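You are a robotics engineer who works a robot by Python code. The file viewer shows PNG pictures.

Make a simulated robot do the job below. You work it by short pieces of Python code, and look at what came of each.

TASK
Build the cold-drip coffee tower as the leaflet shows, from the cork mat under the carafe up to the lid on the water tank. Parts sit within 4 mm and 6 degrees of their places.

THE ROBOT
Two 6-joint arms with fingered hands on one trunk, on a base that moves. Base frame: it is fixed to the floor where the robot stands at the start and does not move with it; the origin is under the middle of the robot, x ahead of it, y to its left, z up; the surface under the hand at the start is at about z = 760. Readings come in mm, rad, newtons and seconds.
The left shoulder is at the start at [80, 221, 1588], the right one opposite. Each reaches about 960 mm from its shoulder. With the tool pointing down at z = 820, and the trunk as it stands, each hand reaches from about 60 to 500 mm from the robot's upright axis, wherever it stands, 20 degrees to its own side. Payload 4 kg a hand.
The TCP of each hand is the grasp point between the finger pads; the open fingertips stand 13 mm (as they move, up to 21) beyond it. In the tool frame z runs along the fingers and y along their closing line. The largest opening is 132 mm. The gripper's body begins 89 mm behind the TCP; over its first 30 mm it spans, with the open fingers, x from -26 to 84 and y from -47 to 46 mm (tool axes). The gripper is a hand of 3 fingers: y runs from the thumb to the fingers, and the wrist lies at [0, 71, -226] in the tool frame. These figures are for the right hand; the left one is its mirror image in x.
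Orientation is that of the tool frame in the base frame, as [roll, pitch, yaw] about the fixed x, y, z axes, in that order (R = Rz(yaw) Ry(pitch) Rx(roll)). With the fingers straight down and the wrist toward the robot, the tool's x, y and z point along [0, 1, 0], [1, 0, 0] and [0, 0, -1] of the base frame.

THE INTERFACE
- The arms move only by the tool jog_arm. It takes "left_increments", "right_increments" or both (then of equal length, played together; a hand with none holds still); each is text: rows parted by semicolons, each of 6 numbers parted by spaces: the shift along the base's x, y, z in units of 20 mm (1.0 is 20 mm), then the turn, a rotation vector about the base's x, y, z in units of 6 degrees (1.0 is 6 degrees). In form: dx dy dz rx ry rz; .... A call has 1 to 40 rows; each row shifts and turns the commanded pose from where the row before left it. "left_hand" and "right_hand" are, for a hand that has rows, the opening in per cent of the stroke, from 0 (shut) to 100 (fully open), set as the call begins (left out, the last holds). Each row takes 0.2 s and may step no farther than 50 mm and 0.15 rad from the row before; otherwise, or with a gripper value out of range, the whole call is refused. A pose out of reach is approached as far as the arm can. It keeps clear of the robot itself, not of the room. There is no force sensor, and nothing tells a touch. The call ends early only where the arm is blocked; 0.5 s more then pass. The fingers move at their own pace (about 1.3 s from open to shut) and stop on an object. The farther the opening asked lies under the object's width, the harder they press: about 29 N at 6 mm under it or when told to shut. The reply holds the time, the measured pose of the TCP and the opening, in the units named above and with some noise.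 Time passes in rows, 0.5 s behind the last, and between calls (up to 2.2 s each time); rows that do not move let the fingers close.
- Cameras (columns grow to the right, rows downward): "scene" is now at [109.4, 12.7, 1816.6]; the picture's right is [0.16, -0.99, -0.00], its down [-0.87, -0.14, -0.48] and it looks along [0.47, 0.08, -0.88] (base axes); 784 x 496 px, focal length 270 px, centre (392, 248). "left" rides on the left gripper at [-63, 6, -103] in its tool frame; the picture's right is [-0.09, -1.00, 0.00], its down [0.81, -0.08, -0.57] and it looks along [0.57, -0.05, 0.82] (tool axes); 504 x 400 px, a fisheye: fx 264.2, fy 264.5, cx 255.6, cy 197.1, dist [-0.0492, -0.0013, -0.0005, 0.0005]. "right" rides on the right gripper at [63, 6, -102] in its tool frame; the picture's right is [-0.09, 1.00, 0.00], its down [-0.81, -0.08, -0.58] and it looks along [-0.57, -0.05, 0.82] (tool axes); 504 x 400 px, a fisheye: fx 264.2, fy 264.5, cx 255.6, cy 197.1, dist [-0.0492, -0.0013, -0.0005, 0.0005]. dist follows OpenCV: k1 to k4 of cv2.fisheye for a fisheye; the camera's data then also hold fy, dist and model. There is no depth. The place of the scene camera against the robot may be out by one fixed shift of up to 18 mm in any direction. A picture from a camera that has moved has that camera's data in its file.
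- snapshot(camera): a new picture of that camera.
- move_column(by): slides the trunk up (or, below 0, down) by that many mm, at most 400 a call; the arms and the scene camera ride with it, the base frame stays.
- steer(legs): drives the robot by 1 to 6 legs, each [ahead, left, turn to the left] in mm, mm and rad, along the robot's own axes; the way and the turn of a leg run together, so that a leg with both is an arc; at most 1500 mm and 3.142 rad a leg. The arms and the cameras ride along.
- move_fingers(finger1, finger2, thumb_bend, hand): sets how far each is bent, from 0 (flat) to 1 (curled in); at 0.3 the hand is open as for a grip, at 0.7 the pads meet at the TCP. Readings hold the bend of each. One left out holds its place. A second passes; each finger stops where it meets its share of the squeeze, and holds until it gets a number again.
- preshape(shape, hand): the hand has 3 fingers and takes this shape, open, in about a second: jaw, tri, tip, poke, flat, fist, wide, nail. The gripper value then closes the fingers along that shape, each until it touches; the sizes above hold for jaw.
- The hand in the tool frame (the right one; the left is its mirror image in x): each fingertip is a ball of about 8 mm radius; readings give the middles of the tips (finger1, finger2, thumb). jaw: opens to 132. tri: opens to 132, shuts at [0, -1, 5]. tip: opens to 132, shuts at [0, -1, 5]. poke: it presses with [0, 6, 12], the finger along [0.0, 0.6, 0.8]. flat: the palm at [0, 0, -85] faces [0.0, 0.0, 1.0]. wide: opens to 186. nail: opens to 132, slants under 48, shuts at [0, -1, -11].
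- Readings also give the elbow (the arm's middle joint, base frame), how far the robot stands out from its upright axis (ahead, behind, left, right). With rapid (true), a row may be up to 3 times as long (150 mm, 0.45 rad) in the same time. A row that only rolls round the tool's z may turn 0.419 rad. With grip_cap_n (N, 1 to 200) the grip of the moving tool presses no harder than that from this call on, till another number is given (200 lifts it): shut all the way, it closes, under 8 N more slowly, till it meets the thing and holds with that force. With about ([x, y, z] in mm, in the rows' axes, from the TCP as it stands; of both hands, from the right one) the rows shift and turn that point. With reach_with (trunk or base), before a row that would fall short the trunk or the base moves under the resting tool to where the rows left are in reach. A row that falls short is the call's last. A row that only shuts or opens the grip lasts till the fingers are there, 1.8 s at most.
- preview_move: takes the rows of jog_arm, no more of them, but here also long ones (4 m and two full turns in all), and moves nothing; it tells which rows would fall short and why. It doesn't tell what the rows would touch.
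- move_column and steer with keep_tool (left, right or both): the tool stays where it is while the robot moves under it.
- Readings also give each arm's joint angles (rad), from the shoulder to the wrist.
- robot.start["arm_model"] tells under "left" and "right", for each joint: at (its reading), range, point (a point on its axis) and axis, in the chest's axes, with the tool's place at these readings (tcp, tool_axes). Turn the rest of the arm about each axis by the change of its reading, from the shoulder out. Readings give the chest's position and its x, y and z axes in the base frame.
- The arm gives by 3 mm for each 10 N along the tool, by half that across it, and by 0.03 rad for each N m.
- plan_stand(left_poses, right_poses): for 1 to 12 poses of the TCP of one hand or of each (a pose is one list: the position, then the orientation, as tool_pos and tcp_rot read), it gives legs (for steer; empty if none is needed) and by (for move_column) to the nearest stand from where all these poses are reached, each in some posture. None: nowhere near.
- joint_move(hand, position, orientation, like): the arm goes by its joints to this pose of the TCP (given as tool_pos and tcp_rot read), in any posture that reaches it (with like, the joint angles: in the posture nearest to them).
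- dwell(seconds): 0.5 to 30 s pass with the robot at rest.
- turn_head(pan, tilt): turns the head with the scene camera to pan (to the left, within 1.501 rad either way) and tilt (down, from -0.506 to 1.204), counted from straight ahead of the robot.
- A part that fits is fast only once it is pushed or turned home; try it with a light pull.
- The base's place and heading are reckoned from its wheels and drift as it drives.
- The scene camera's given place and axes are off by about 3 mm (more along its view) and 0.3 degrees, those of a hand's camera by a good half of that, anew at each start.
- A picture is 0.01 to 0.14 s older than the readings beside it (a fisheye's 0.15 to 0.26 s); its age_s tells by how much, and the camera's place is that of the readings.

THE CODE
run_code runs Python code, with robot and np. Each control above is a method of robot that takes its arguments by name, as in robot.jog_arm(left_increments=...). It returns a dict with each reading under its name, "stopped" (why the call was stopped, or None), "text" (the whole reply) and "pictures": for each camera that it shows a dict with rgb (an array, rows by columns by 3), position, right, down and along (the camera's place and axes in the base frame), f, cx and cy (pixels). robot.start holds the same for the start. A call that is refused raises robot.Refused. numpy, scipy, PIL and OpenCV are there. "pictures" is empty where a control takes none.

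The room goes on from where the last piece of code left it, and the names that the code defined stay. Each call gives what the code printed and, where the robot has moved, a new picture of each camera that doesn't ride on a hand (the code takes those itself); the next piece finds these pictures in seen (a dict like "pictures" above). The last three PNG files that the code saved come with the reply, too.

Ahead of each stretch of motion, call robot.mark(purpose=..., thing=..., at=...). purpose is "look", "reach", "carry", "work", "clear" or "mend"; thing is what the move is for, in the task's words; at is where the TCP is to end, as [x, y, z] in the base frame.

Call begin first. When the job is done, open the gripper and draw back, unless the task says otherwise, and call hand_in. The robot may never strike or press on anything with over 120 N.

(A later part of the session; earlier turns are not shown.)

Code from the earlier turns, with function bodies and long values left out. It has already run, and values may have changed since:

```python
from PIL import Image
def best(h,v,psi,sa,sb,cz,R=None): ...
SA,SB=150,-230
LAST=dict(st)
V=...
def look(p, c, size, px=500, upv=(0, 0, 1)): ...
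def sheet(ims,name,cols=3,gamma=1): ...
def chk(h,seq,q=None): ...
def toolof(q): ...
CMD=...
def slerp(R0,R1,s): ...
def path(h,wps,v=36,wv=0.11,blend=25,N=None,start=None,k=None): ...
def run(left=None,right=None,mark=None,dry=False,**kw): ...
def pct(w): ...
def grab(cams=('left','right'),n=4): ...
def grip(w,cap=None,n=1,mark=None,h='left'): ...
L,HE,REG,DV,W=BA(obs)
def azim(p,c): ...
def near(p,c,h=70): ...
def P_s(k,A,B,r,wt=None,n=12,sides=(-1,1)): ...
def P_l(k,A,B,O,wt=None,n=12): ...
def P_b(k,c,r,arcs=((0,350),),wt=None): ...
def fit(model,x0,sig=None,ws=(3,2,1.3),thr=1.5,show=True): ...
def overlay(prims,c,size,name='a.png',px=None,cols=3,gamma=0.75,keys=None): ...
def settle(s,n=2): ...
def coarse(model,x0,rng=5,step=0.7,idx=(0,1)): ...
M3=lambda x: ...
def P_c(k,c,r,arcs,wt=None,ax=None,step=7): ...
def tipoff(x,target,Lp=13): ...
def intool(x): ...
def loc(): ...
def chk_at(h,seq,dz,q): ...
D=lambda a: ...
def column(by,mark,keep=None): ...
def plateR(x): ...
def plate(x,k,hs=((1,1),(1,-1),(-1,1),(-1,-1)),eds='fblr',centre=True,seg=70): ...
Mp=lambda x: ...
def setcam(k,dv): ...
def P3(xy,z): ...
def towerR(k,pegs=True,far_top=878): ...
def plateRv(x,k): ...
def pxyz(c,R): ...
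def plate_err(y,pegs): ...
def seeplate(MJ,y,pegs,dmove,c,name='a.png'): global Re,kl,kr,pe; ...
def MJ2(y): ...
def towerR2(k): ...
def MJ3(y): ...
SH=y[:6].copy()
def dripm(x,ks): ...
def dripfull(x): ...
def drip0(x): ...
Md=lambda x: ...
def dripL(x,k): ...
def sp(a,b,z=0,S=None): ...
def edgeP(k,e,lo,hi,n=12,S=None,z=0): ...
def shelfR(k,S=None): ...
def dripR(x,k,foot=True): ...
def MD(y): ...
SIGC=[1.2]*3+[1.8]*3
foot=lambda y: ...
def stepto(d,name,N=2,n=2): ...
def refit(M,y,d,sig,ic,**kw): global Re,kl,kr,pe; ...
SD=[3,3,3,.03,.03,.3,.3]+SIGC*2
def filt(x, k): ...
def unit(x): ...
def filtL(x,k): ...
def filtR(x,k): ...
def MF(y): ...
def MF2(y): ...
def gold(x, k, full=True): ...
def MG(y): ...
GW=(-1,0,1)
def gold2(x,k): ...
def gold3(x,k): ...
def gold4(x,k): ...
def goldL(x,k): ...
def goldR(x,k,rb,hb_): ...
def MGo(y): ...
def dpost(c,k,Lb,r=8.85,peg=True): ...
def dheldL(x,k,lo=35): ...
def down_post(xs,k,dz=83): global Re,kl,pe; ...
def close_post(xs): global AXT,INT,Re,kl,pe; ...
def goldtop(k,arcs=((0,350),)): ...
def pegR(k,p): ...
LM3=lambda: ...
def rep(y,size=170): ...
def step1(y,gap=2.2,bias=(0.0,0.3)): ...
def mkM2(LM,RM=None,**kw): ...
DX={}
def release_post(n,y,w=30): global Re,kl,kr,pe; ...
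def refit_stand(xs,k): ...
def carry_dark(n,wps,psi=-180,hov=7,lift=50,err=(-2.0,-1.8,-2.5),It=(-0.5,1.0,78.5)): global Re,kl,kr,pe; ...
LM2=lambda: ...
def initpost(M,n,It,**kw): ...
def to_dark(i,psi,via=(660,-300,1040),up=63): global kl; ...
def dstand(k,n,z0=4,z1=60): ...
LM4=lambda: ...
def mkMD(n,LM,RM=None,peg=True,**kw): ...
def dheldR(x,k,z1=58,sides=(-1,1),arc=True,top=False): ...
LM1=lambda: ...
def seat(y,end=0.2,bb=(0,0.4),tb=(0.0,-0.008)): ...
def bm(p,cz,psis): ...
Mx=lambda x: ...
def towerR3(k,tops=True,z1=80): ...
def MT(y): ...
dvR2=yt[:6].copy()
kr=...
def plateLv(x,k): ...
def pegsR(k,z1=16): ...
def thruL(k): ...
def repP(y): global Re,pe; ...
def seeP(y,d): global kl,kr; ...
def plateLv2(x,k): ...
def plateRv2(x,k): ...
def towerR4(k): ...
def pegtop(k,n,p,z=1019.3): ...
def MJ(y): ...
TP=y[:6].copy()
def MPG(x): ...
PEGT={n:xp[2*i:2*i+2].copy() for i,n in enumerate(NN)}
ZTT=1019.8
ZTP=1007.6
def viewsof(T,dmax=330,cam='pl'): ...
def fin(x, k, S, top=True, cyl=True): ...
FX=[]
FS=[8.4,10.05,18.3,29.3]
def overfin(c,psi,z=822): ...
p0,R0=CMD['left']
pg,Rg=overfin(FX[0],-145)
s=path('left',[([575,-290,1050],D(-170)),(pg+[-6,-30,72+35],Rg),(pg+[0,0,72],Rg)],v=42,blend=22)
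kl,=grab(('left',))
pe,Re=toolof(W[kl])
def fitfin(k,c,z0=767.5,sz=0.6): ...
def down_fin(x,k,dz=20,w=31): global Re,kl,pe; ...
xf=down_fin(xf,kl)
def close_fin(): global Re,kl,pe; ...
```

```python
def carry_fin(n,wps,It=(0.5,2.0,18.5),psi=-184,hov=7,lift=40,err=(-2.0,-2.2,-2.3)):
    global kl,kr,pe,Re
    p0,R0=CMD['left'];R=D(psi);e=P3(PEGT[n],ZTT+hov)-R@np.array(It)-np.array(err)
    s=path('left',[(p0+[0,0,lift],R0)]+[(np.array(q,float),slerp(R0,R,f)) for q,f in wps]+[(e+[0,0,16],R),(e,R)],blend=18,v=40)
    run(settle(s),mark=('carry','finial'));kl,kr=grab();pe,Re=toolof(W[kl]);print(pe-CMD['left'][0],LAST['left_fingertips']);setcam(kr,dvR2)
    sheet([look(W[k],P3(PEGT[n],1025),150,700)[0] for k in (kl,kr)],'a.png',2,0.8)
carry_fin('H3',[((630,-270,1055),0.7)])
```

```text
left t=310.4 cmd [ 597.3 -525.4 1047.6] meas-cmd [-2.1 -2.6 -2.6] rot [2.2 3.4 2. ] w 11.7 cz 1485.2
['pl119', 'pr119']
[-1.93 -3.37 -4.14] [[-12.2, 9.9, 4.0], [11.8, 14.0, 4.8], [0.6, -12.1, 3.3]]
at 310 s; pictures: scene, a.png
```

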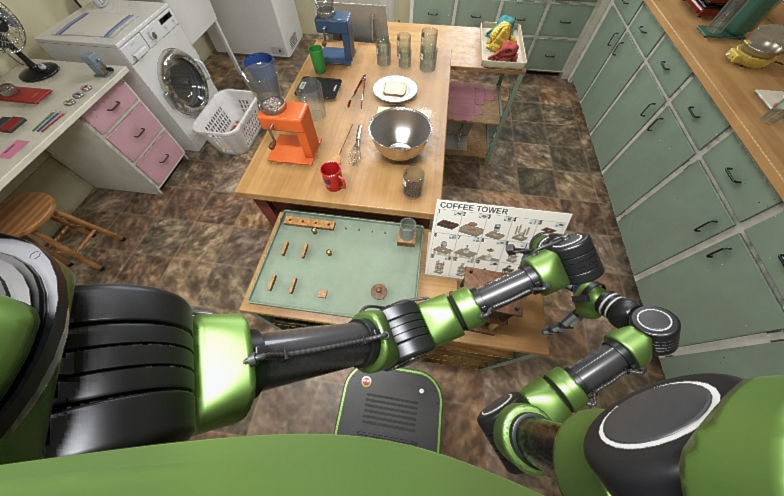

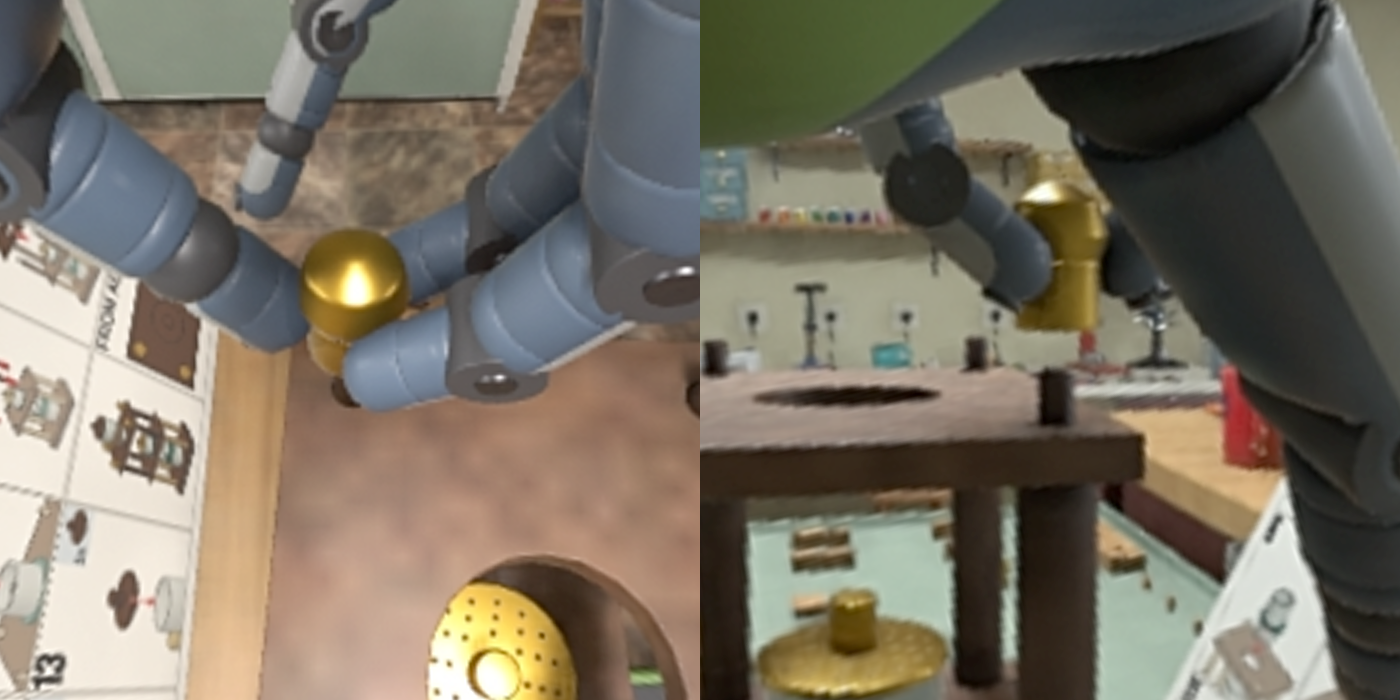

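```python
def tp(a,b,z=0): return sp(a,b,z,TP)
def eT(k,e,lo,hi,n=12,z=0): return edgeP(k,e,lo,hi,n,TP,z)
def holeT(k,arcs=((0,352),)): return [P_c(k,tp(0,0),25,list(arcs),None,None,8)]
def finL(x,k):
    c=np.array(x[:3]);ax=unit(x);A=azim(W[k],c)
    return [P_c(k,c,FS[0],[(A-75,A-15)],GW,ax,8),P_b(k,c+FS[2]*ax,FS[1],((-15,25),(155,195)),GW),P_b(k,c+(FS[3]-FS[1])*ax,FS[1],((50,130),),GW)]
def finR(x,k):
    c=np.array(x[:3]);ax=unit(x);A=azim(W[k],c)
    return [P_c(k,c,FS[0],[(A-65,A+65)],GW,ax,10),P_s(k,c+1*ax,c+12*ax,FS[0],GW,8,sides=(SD,)),P_s(k,c+0.8*ax,c+3*ax,FS[0],GW,3,sides=(-SD,)),P_s(k,c+19*ax,c+20.5*ax,10.0,GW,3,sides=(SD,))]
def topR(k,z1=85):
    R=plateR(TP);o=[eT(k,'r',-54,54,14),P_l(k,tp(-54,-78,-10.1),tp(54,-78,-10.1),R@[0,0,-1],None,14)]+[P_l(k,tp(sa*58,-78,-2),tp(sa*58,-78,-8),R@[sa,0,0],None,4) for sa in (-1,1)]
    o+=[edgeP(k,'r',-54,54,14)]+[P_l(k,sp(sa*58,-78,-2),sp(sa*58,-78,-8),plateR(SH)@[sa,0,0],None,4) for sa in (-1,1)]
    for n in ('H2','H3'): c=P3(DX[n][:2],899.6);o+=[P_s(k,c+[0,0,15],c+[0,0,z1],8.75,(1,1,1),14),P_c(k,c,8.75,near(W[k],c,60),(1,1,1),None,15)]
    return o
def pegRT(k,p,z1=1017): return [P_s(k,P3(p,1009.5),P3(p,z1),3.8,(1,1,1),6)]
def mkMF(LM,peg=True,extra=None):
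    def M(y):
        setcam(kl,y[7:13]);setcam(kr,y[13:19])
        return finL(y,kl)+LM()+finR(y,kr)+(pegRT(kr,y[5:7]) if peg else [])+topR(kr)
    return M
SD=1
LT3=lambda:[eT(kl,'b',-50,40,12),eT(kl,'f',-60,20,10),eT(kl,'r',-54,-25,5)]+holeT(kl)
M=mkMF(LT3)
def initfin(M,n,It=(0.5,2,18.5)):
    y=np.r_[pe+Re@np.array(It),0,0,PEGT[n],np.zeros(6),dvR2];M(y)
    Mx=lambda x:finL(np.r_[x[:3],0,0],kl)+finR(np.r_[x[:3],0,0],kr);y[:3]=coarse(Mx,y[:3],rng=[3,3,4],step=1.0,idx=(0,1,2));return y
sigN=np.r_[3,3,3,.08,.08,0.3,0.3,SIGC,2,2,2,3,3,3]
y=initfin(M,'H3');y=fit(M,y,sig=sigN,ws=(3.5,2.5,1.5,1.3));pe,Re=toolof(W[kl])
def repF(y,size=130):
    print('bottom-peg',y[:3]-P3(y[5:7],ZTT),'tilt',y[3:5]*1000,'peg-PEGT',min(((y[5:7]-PEGT[n]) for n in PEGT),key=np.linalg.norm),'in tool',Re.T@(y[:3]-pe),'tool',pe-CMD['left'][0])
    overlay(M(y),P3(y[5:7],1020),size)
repF(y,170)
```

```text
[ 593.341 -528.727 1029.071   -0.035   -0.101  593.43  -527.933    0.71    -0.314    1.151   -0.089    5.214   -0.173    0.062    1.766    1.721   -5.653    1.641   -0.899] sd [0.13 0.21 0.12 0.01 0.01 0.13 0.29 0.42 0.25 0.26 1.61 2.97 1.39 0.53 0.24 0.34 1.86 0.95 2.49] res 0.04(7) -0.20(8) -0.12(6) -0.12(9) 0.09(10) 0.07(4) 0.02(35) -0.05(13) -0.15(8) -0.15(3) 0.28(3) 0.07(12) -0.29(14) 0.50(12) 0.01(4) 0.25(4) 0.18(9) 0.24(4) 0.25(4) -0.03(23) -0.27(7) -0.05(19) 0.03(8)
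bottom-peg [-0.09 -0.79  9.27] tilt [ -35.39 -100.72] peg-PEGT [ 0.15 -0.01] in tool [-0.18  2.13 15.54] tool [-1.77 -3.69 -3.  ]
at 310 s; pictures: a.png
```

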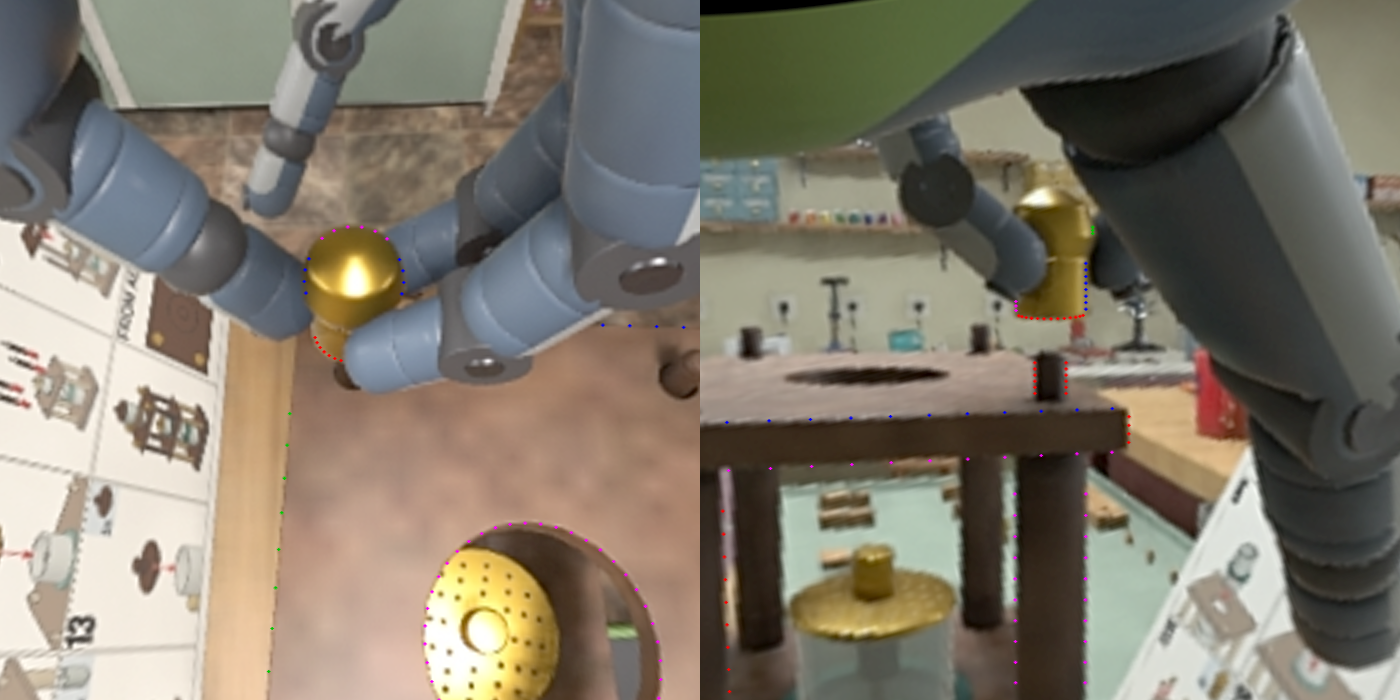

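```python
def crop(k,box=(215,140,300,225),s=8): return np.array(Image.fromarray(V[k]['rgb']).crop(box).resize(((box[2]-box[0])*s,(box[3]-box[1])*s),Image.BICUBIC))
def gridim(im,st=40):
    im=im.copy();im[::st,::4]=(0,0,255);im[::4,::st]=(0,0,255);return im
sheet([gridim(crop('pl117')),gridim(crop('pl118')),gridim(crop('pl119'))],'a.png',3,0.8)
for k in ('pl117','pl118','pl119'):
    p_,R_=toolof(W[k]);Mx=lambda x:finL(x,k)
    x=fit(Mx,[*(p_+R_@[0,2,15.5]),0,0],sig=[3,3,0.01,.1,.1],ws=(3,2,1.3),show=False);print(k,R_.T@(x[:3]-p_),R_.T@unit(x)*1000,'head',R_.T@(x[:3]+19*unit(x)-p_))
Image.fromarray(look(W[kr],y[:3]+[0,0,10],50,700)[0]).save('b.png')
```

```text
pl117 [-0.43  1.34 15.5 ] [  -7.03   -7.26 -999.95] head [-0.57  1.2  -3.5 ]
pl118 [-0.75  2.08 15.5 ] [  80.33   36.14 -996.11] head [ 0.78  2.76 -3.43]
pl119 [-0.52  2.48 15.5 ] [ 121.61   13.33 -992.49] head [ 1.79  2.74 -3.35]
at 310 s; pictures: b.png
```

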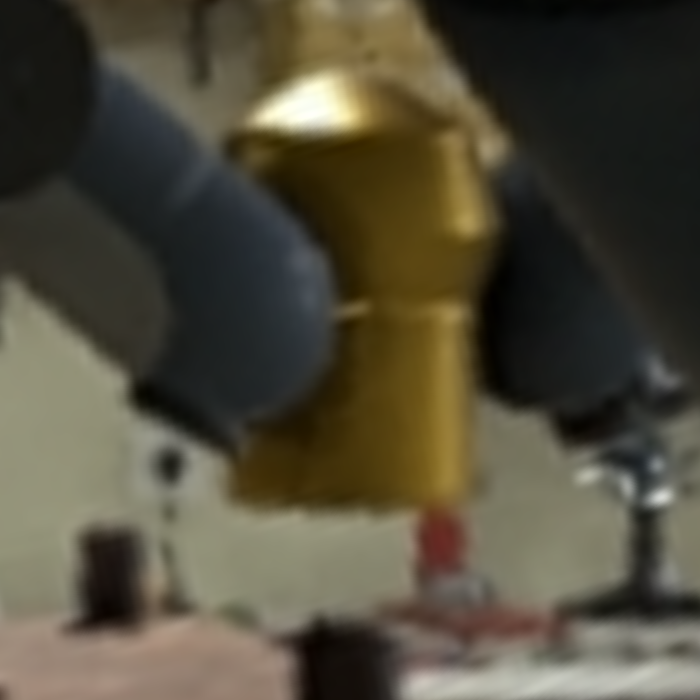

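```python
def stepF(y,gap=2.2,bias=(0,0.2)):
    off=y[:3]-P3(y[5:7],ZTT);d=np.array([-off[0]-5*y[3]+bias[0],-off[1]-5*y[4]+bias[1],gap-off[2]]);stepto(d,'finial',N=2);return d
def refit2(y,d,sig):
    global kl,kr,pe,Re
    kl,kr=grab();y0=np.array(y,float);y0[:3]+=d;y0[7:13]=0
    y=fit(M,y0,sig=sig,ws=(3.5,2.5,1.5,1.3),show=False);M(y);pe,Re=toolof(W[kl]);return y
dvR3=y[13:19].copy();d=stepF(y);sigN2=sigN.copy();sigN2[3:5]=0.02;sigN2[5:7]=0.15
y=refit2(y,d,sigN2);repF(y,90)
```

```text
left t=311.3 cmd [ 597.6 -523.9 1040.5] meas-cmd [-2.6 -2.5 -0.5] rot [3.2 3.4 2. ] w 11.7 cz 1485.2
['pl120', 'pr120']
bottom-peg [0.55 1.35 3.96] tilt [-40.97 -99.18] peg-PEGT [0.14 0.  ] in tool [-0.25  1.95 15.37] tool [-1.55 -3.09 -1.41]
at 311 s; pictures: scene, a.png
```

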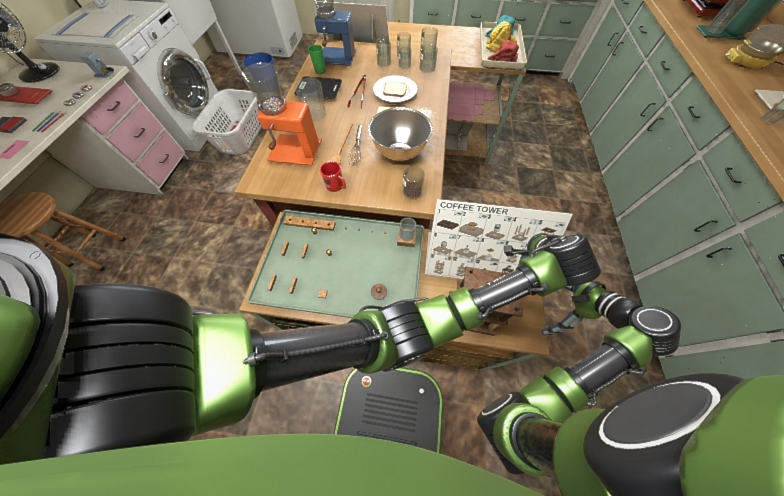

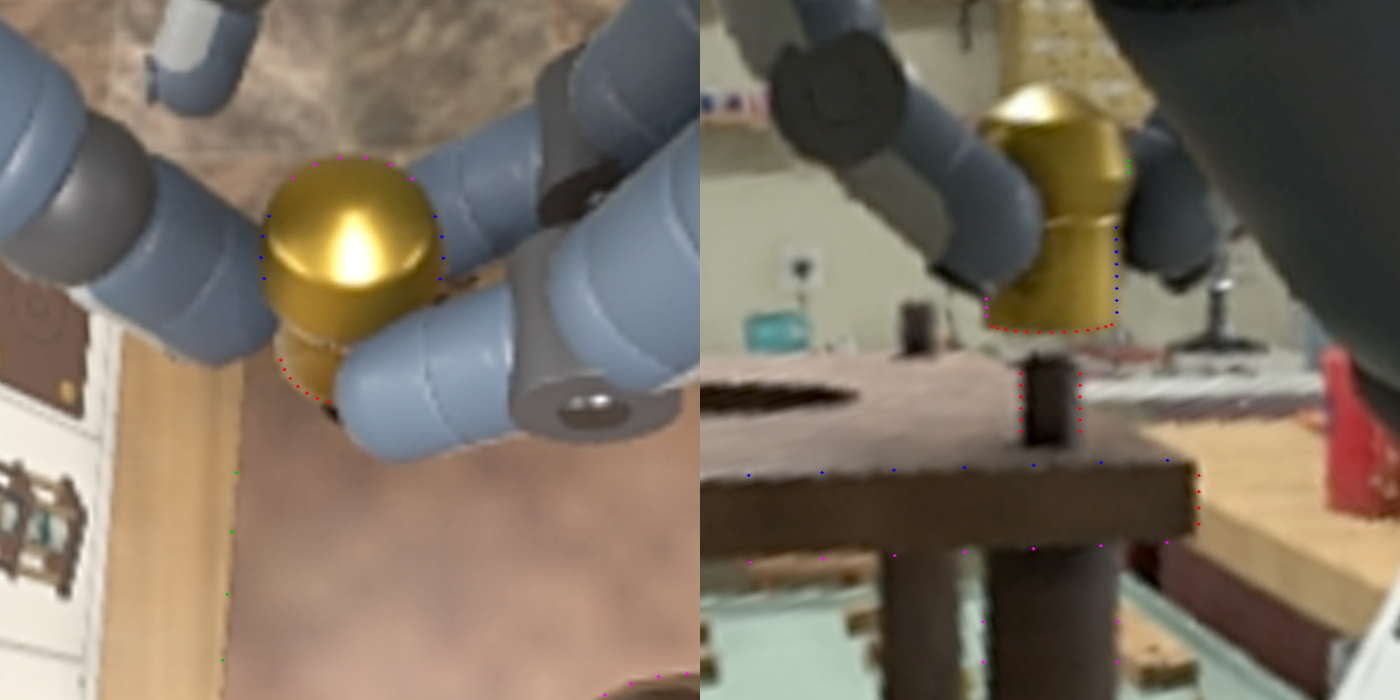

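```python
def seatF(y,end=0.7,bias=(0,0)):
    off=y[:3]-P3(y[5:7],ZTP);gap=y[2]-ZTT;p0,R0=CMD['left']
    d=np.array([-off[0]-5*y[3]+bias[0],-off[1]-5*y[4]+bias[1],end-off[2]]);pa=p0+d*[1,1,0]+[0,0,-0.4*gap]
    s=[(pa,R0)]+path('left',[(p0+d,R0)],N=4,start=(pa,R0),k=0.3);print('d',d);run(settle(s,2),mark=('carry','finial'));return d
d=seatF(y);M=mkMF(LT3,peg=False);sg=sigN2.copy();sg[3:5]=0.05
y=refit2(y,d,sg);repF(y,90);print(y[2]-ZTP,LAST['left_fingertips'])
```

```text
d [ -0.34  -0.85 -15.46]
left t=312.8 cmd [ 597.2 -524.7 1025.1] meas-cmd [-1.4 -4.2 -1.5] rot [2.2 3.4 2. ] w 12.2 cz 1485.2
['pl121', 'pr121']
bottom-peg [  0.26  -0.34 -11.41] tilt [-41.89 -51.72] peg-PEGT [0.14 0.  ] in tool [ 0.75  1.95 15.54] tool [-1.48 -2.94 -1.15]
0.7904867780043787 [[-12.2, 9.9, 4.0], [12.1, 14.4, 4.4], [0.6, -12.1, 3.3]]
at 313 s; pictures: scene, a.png
```

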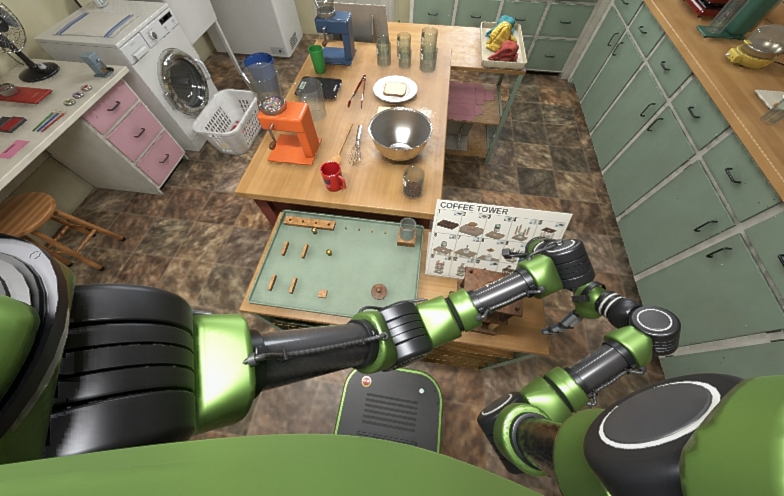

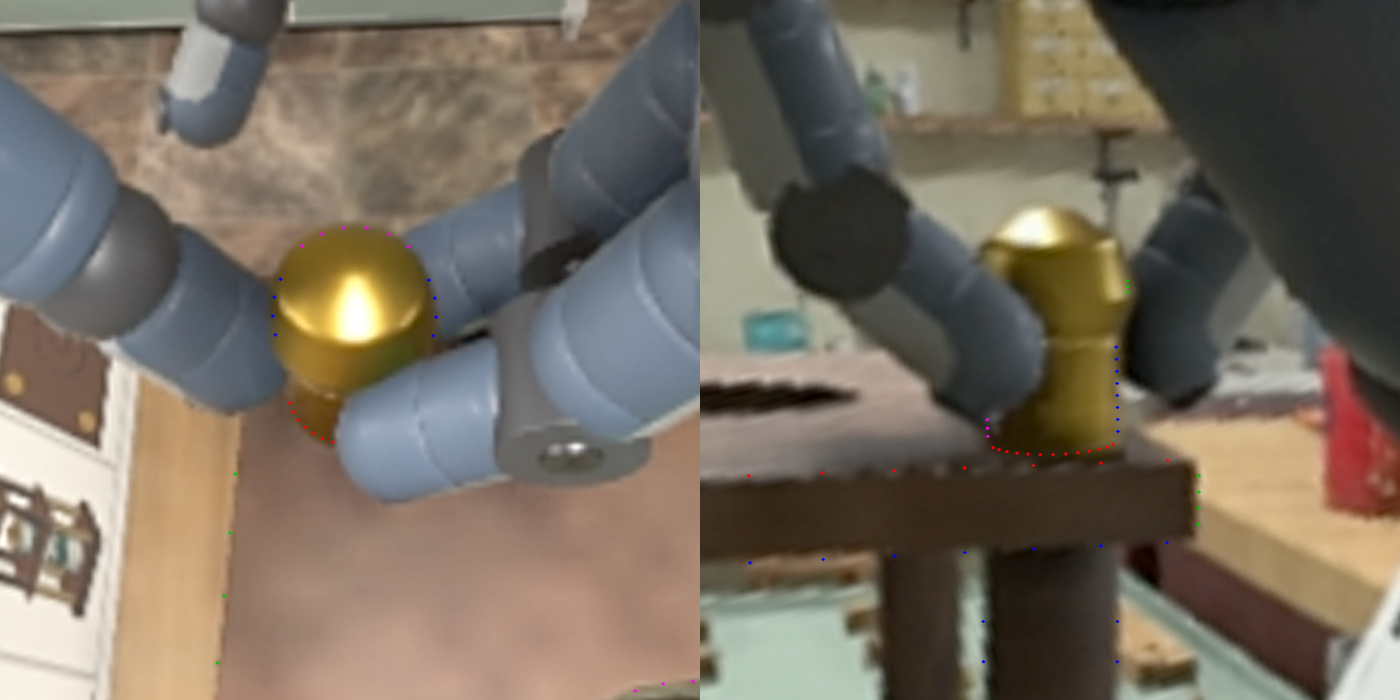

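```python
FXT={}
def release_fin(n,y):
    global kl,kr,pe,Re
    grip(31,mark=('clear','finial'),n=2)
    y0=y.copy();y0[3:5]=0;y0[2]=ZTP;sg=sigN2.copy();sg[3:5]=0.05
    y=refit2(y0,np.zeros(3),sg);print('free: off',y[:3]-P3(PEGT[n],ZTP),'tilt',y[3:5]*1000);FXT[n]=y[:5].copy();overlay(M(y),P3(y[5:7],1020),90,name='b.png');return y
y=release_fin('H3',y)
assert abs(y[2]-ZTP)<1.2 and np.abs(y[3:5]).max()<0.06
def to_fin(i,psi,via,extra=0,z=822):
    global kl,pe,Re
    p0,R0=CMD['left']
    run(path('left',[(p0+[0,0,40],R0)],N=3),mark=('clear','finial'))
    pg,Rg=overfin(FX[i],psi,z);pg=pg+[0,0,extra]
    s=path('left',[(np.array(via,float),slerp(R0,Rg,0.3)),(pg+[-6,-15,40],Rg),(pg,Rg)],v=42,blend=22)
    run(s if extra else settle(s),mark=('reach','finial'),left_hand=pct(38))
    if extra: column(-extra,('reach','finial'))
    kl,=grab(('left',));pe,Re=toolof(W[kl]);print(pe-CMD['left'][0]);return fitfin(kl,FX[i])
xf=to_fin(1,-130,(620,-300,1060))
```

```text
left t=314.2 cmd [ 597.2 -524.7 1025.1] meas-cmd [-2.6 -3.3 -2.6] rot [3.2 3.4 2. ] w 31.3 cz 1485.2
['pl122', 'pr122']
free: off [ 0.25 -0.01  1.2 ] tilt [ 11.79 -16.7 ]
left t=315.3 cmd [ 597.2 -524.7 1065.1] meas-cmd [-2.1 -4.1 -1.8] rot [2.1 1.5 2. ] w 31.4 cz 1485.2
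left t=320.5 cmd [705.1  91.6 824.5] meas-cmd [-3.1 -2.4 -3.4] rot [-0.6  1.8  5.6] w 37.8 cz 1486.5
['pl123']
[-2.24 -0.63 -3.6 ]
[702.816  88.909 769.812] sd [0.19 0.14 0.51] res -0.00(13) -0.34(10) -0.11(8) -0.05(5)
in tool [ 1.29  1.51 51.09]
at 320 s; pictures: scene, b.png, a.png
```

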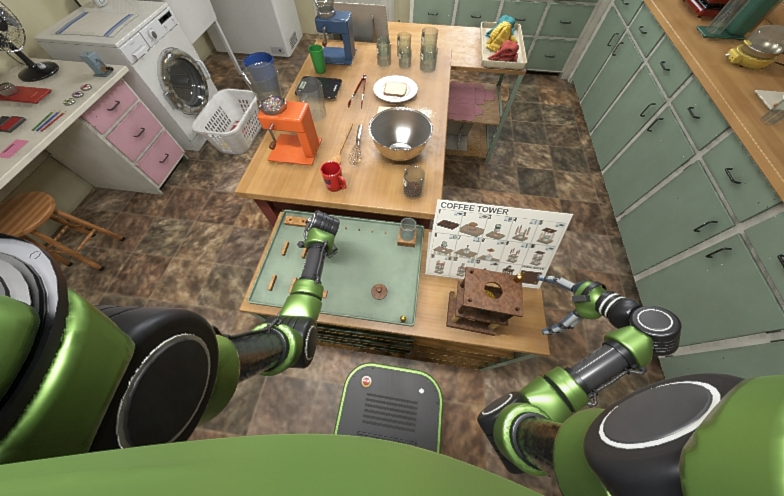

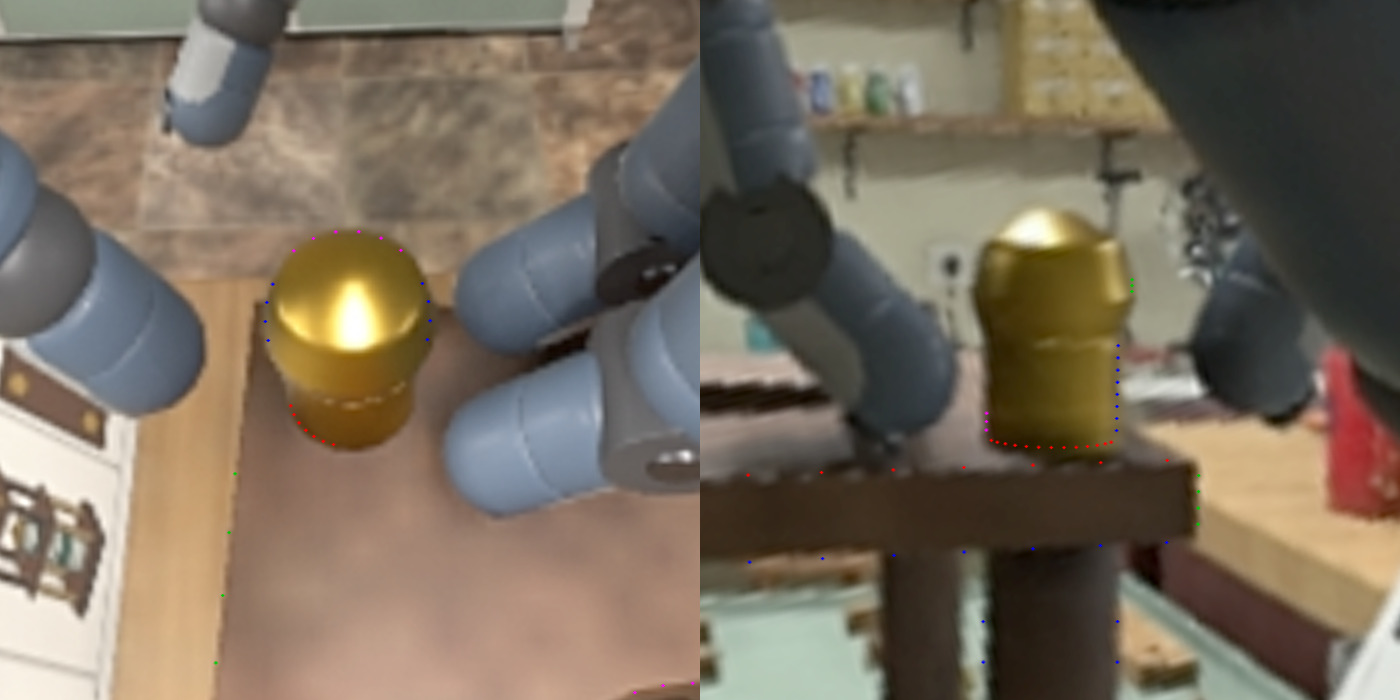

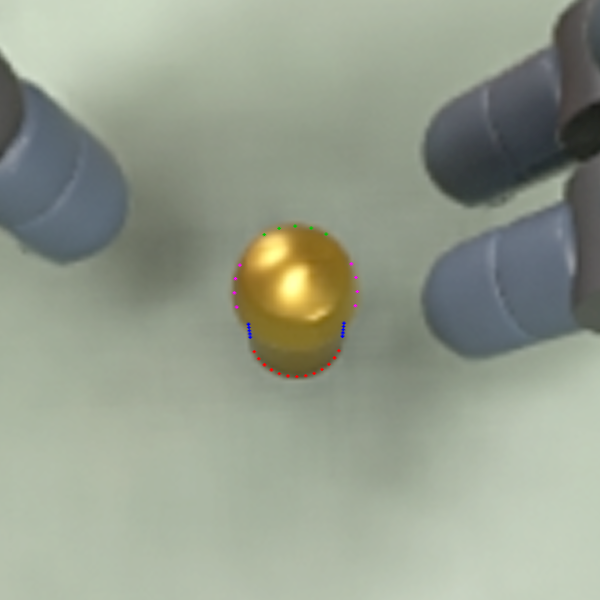

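```python
xf=down_fin(xf,kl,dz=19.5)
```

```text
d [  1.36  -0.32 -31.6 ]
left t=321.7 cmd [706.5  91.2 792.9] meas-cmd [-0.2 -2.4 -3. ] rot [-0.6  1.8  5.6] w 32.8 cz 1486.5
['pl124']
[701.883  90.671 769.904] sd [0.14 0.11 0.33] res -0.00(13) 0.20(10) 0.16(8) -0.08(5)
in tool [-3.14  1.27 20.68]
at 322 s; pictures: scene, a.png
```

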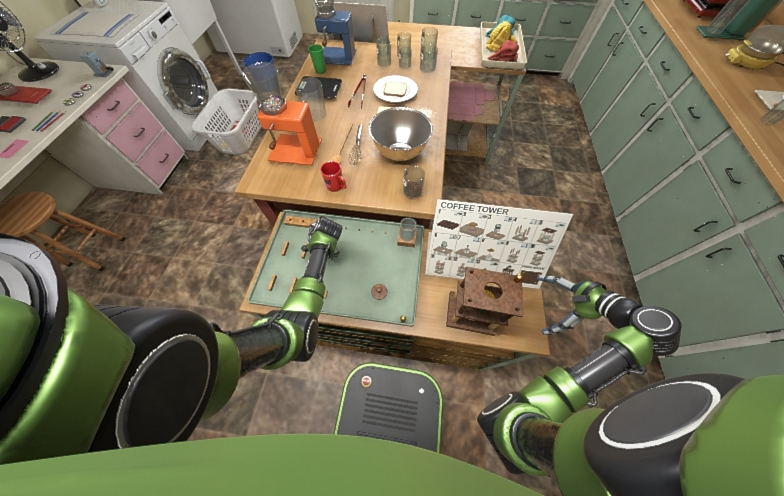

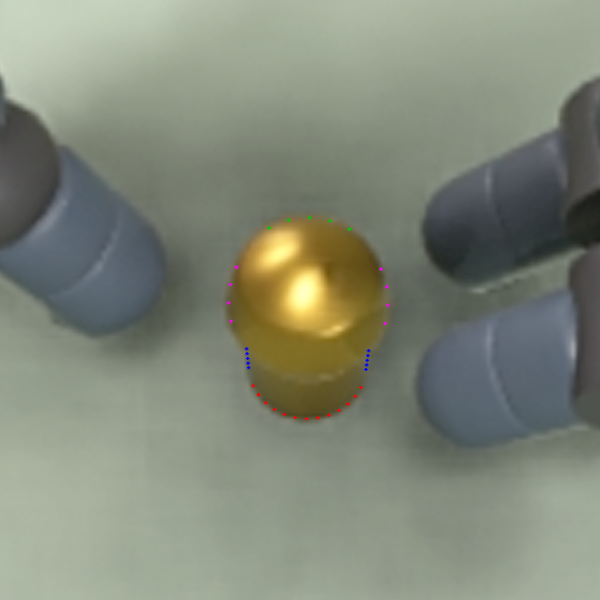

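```python
def adj_fin(x,want,gain=1.0):
    global kl,pe,Re
    d=gain*(np.array(x[:3])-(pe+Re@np.array(want)));p0,R0=CMD['left'];print('d',d)
    run(settle([(p0+d,R0)],2),mark=('reach','finial'))
    kl,=grab(('left',));pe,Re=toolof(W[kl]);Mx=lambda x:fin(np.r_[x[:3],0,0],kl,FS)
    x=fit(Mx,coarse(Mx,pe+Re@np.array(want),rng=3,step=1.0,idx=(0,1)),sig=[3,3,0.8],ws=(3,2,1.3));overlay(Mx(x),pe+[0,0,-8],80,px=600)
    print('in tool',Re.T@(x[:3]-pe));return x
xf=adj_fin(xf,[0.0,2.0,20.0],0.85)
```

```text
d [-1.66  2.18 -0.57]
left t=322.4 cmd [704.8  93.4 792.3] meas-cmd [ 0.1 -3.6 -3.1] rot [-0.6  1.8  5.6] w 32.8 cz 1486.5
['pl125']
[701.763  89.656 769.592] sd [0.15 0.11 0.33] res -0.03(13) 0.53(10) 0.03(8) -0.18(5)
in tool [-1.95  1.34 18.85]
at 322 s; pictures: scene, a.png
```

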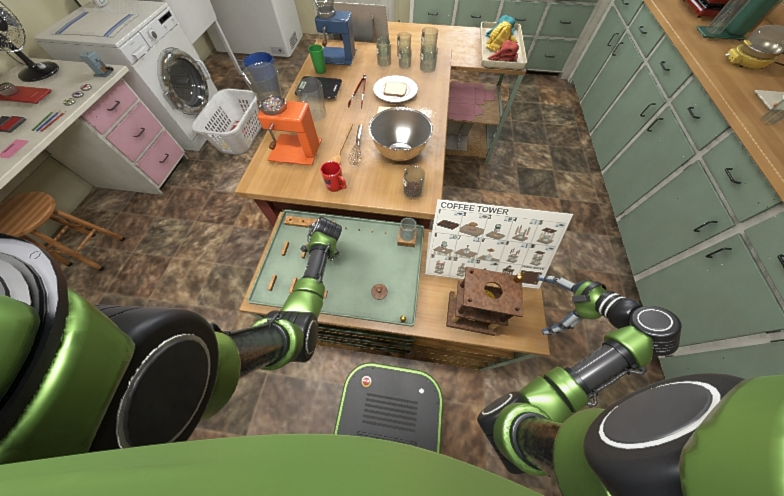

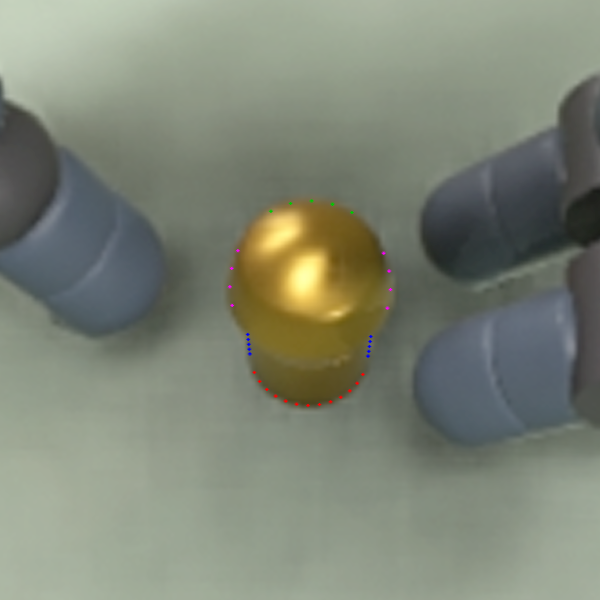

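```python
p0,R0=CMD['left'];d=(-1.9*Re[:,0]-0.6*Re[:,1])*[1,1,0]
run([(p0+d,R0)],mark=('reach','finial'))
close_fin()
def inhand_fin(z):
    Mx=lambda x:finL(x,kl);x=fit(Mx,[*(pe+Re@[0,2,z]),0,0],sig=[3,3,0.5,.1,.1],ws=(3,2,1.3),show=False);print('in hand',Re.T@(x[:3]-pe),Re.T@unit(x)*1000);overlay(Mx(x),pe+[0,0,-8],70,px=600,name='b.png');return Re.T@(x[:3]-pe)
It=inhand_fin(19.3)
```

```text
left t=323.1 cmd [703.8  95.1 792.3] meas-cmd [-0.  -3.8 -1.8] rot [-0.6  1.8  5.6] w 32.8 cz 1486.5
left t=324.8 cmd [703.8  95.1 792.3] meas-cmd [-0.9 -2.3 -3.3] rot [-0.6  1.8  5.6] w 12.8 cz 1486.5
[[-11.7, 12.1, 5.5], [11.5, 17.2, 5.6], [-0.3, -15.2, 4.2]]
['pl126']
in hand [ 0.36  1.61 19.62] [  39.61   15.56 -999.09]
at 325 s; pictures: scene, b.png
```

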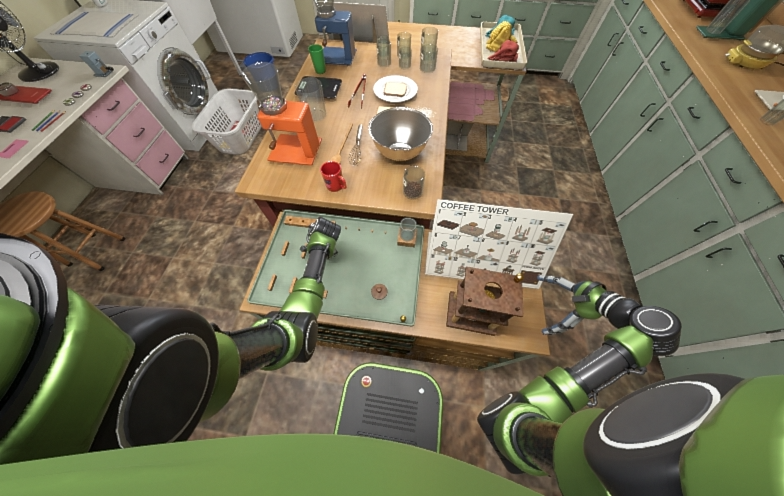

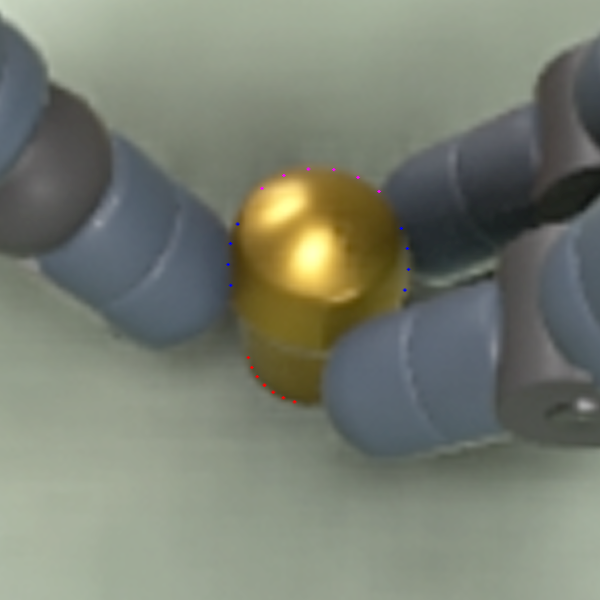

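```python
carry_fin('H2',[((570,-260,1055),0.75)],It=It,err=(-2.0,-3.0,-2.0))
LT2=lambda:[eT(kl,'b',-50,40,12),eT(kl,'f',-48,30,10),eT(kl,'r',10,30,5)]+holeT(kl)
M=mkMF(LT2);dvR2=dvR3.copy()
y=initfin(M,'H2',It);y=fit(M,y,sig=sigN,ws=(3.5,2.5,1.5,1.3));pe,Re=toolof(W[kl]);repF(y,150)
```

```text
left t=330.7 cmd [ 512.4 -520.7 1048.4] meas-cmd [-2.  -1.9 -1.9] rot [-0.9  1.7  6. ] w 13.3 cz 1484.6
['pl127', 'pr127']
[-2.72 -2.82 -3.16] [[-11.6, 11.1, 4.1], [11.9, 14.8, 5.2], [-0.3, -15.2, 4.2]]
[ 508.391 -524.75  1023.821    0.037   -0.074  508.544 -524.013    0.52    -0.484   -0.888   -0.503   -5.104    0.244    0.426    1.896    1.645   -5.973    3.051   -0.463] sd [0.13 0.23 0.12 0.01 0.01 0.12 0.3  0.38 0.25 0.23 1.54 2.68 1.29 0.48 0.23 0.31 1.71 0.95 2.21] res -0.05(7) -0.15(7) -0.07(6) -0.04(12) -0.16(8) 0.07(5) 0.06(44) -0.02(13) -0.05(8) 0.20(3) 1.02(3) 0.05(12) -0.30(13) 0.58(12) 0.24(4) 0.17(4) 0.10(9) 0.24(4) 0.35(4) -0.01(23) -0.10(7) -0.02(19) -0.01(8)
bottom-peg [-0.15 -0.74  4.02] tilt [ 37.34 -74.33] peg-PEGT [-0.23 -0.03] in tool [ 0.75  2.35 20.59] tool [-1.66 -3.35 -4.  ]
at 331 s; pictures: scene, a.png
```

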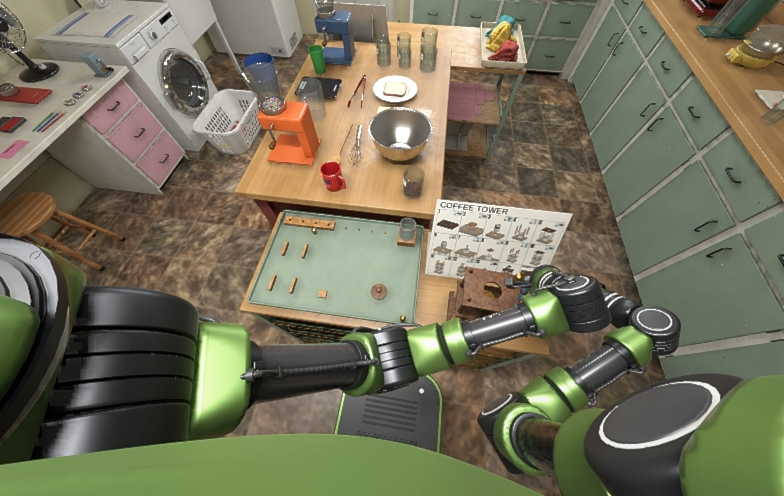

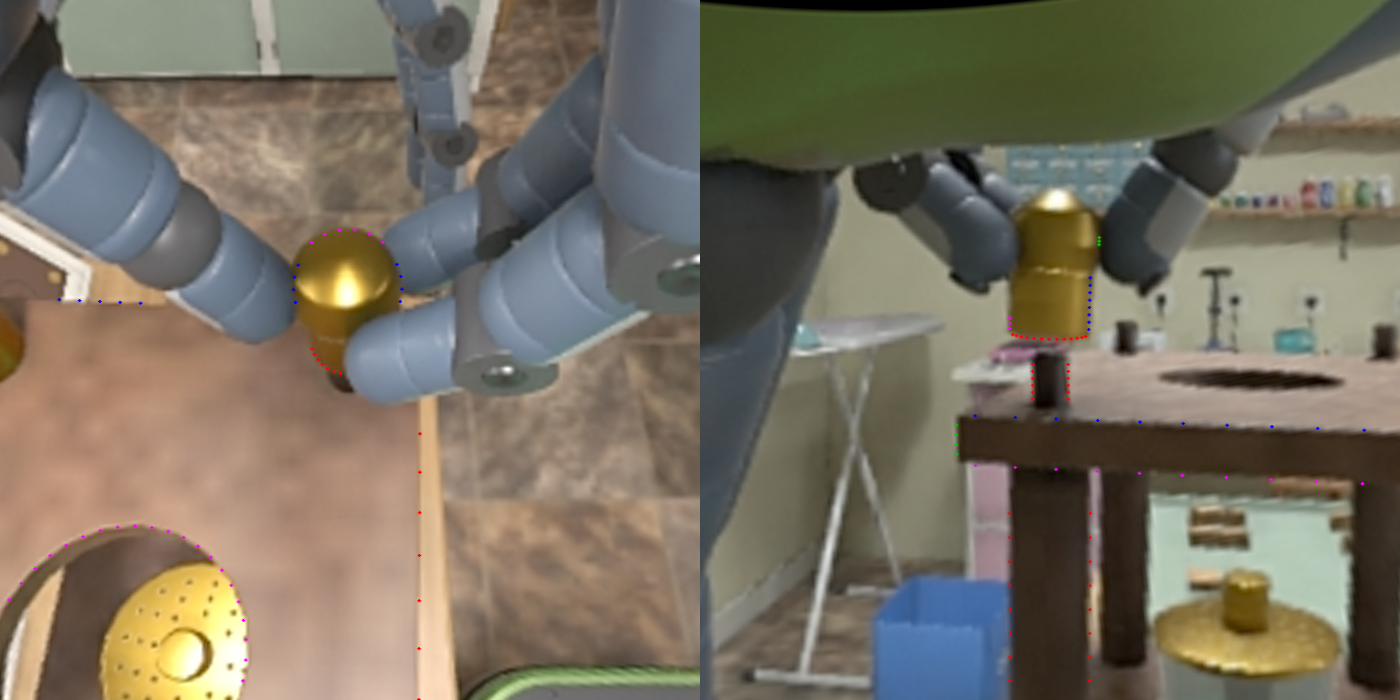

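```python
d=seatF(y,end=0.5,bias=(0,-0.3));M=mkMF(LT2,peg=False);sg=sigN2.copy();sg[3:5]=0.05
y=refit2(y,d,sg);repF(y,90);print(y[2]-ZTP,LAST['left_fingertips'])
```

```text
d [ -0.03   0.81 -15.72]
left t=332.1 cmd [ 512.4 -519.9 1032.7] meas-cmd [-0.9 -1.9 -3.3] rot [-0.9  1.7  6. ] w 13.2 cz 1484.6
['pl128', 'pr128']
bottom-peg [ -0.31   0.82 -10.86] tilt [ 20.23 -15.48] peg-PEGT [-0.23 -0.03] in tool [ 2.16  1.86 20.95] tool [-2.13 -1.2  -2.82]
1.3350566580201075 [[-11.9, 11.2, 4.8], [11.9, 14.8, 5.2], [-0.3, -15.2, 4.2]]
at 332 s; pictures: scene, a.png
```

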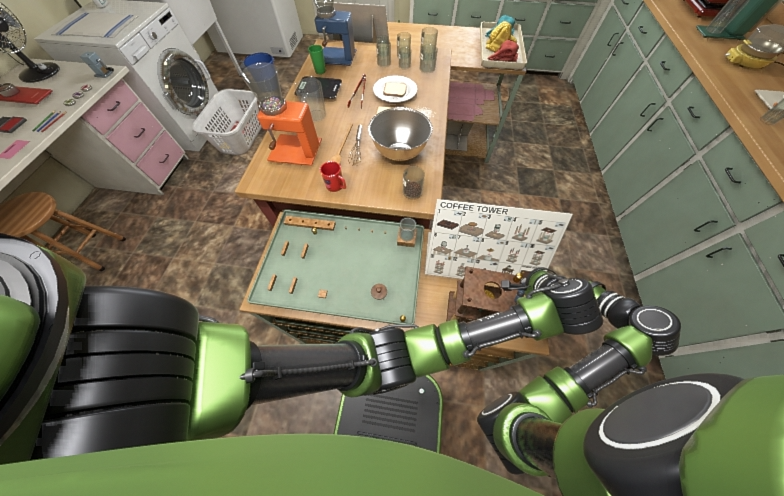

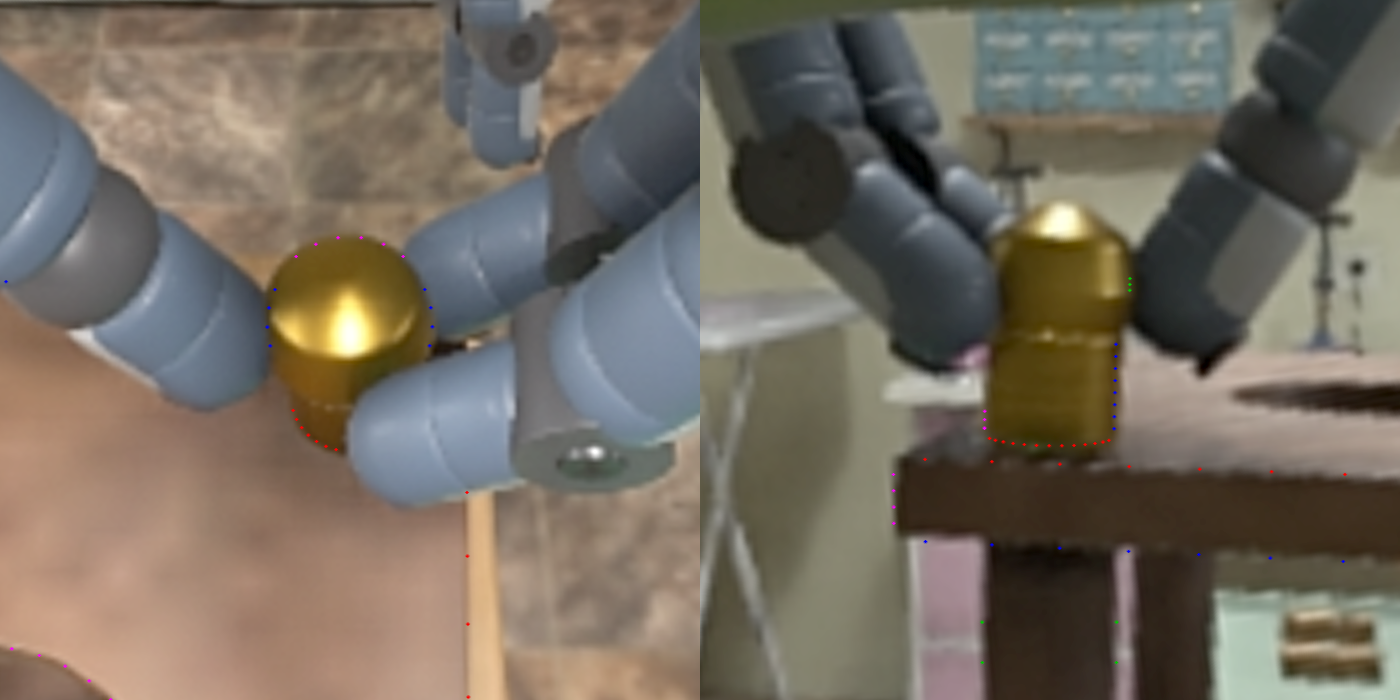

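```python
y=release_fin('H2',y)
assert abs(y[2]-ZTP)<1.5 and np.abs(y[3:5]).max()<0.06
def overfin(c,psi,z=822):
    R=D(psi);return np.array([c[0],c[1],z])-R[:,1]*2.0-R[:,0]*1.2+[1.8,2.3,2.5],R
p0,R0=CMD['left']
run(path('left',[(p0+[0,0,36],R0)],N=3),mark=('clear','finial'))
pg,Rg=overfin(FX[3],-160,824)
s=path('left',[([505,-300,1066],D(-180)),(pg+[0,8,150],D(-170)),(pg+[0,0,40],Rg),(pg,Rg)],v=42,blend=22)
print([np.round(p).tolist() for p,R in s]);print(chk('left',s)[0].round(2))
```

```text
left t=333.5 cmd [ 512.4 -519.9 1032.7] meas-cmd [-0.8 -1.9 -3.4] rot [-0.9  1.7  6. ] w 32.7 cz 1484.6
['pl129', 'pr129']
free: off [-0.63  1.06  0.82] tilt [-26.28 -35.59]
left t=334.6 cmd [ 512.4 -519.9 1068.7] meas-cmd [-0.4 -2.2 -3.5] rot [-1.8  2.7  9. ] w 33.1 cz 1484.6
[[512.0, -511.0, 1069.0], [511.0, -489.0, 1068.0], [510.0, -454.0, 1068.0], [509.0, -414.0, 1067.0], [507.0, -374.0, 1067.0], [506.0, -334.0, 1066.0], [505.0, -297.0, 1059.0], [502.0, -269.0, 1032.0], [500.0, -242.0, 1003.0], [498.0, -220.0, 971.0], [497.0, -221.0, 932.0], [497.0, -223.0, 893.0], [497.0, -225.0, 857.0], [497.0, -225.0, 835.0], [497.0, -225.0, 826.0]]
[0.36 0.34 0.31 0.29 0.27 0.27 0.28 0.34 0.4  0.44 0.54 0.59 0.65 0.7  0.72]
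at 335 s; pictures: scene, b.png
```

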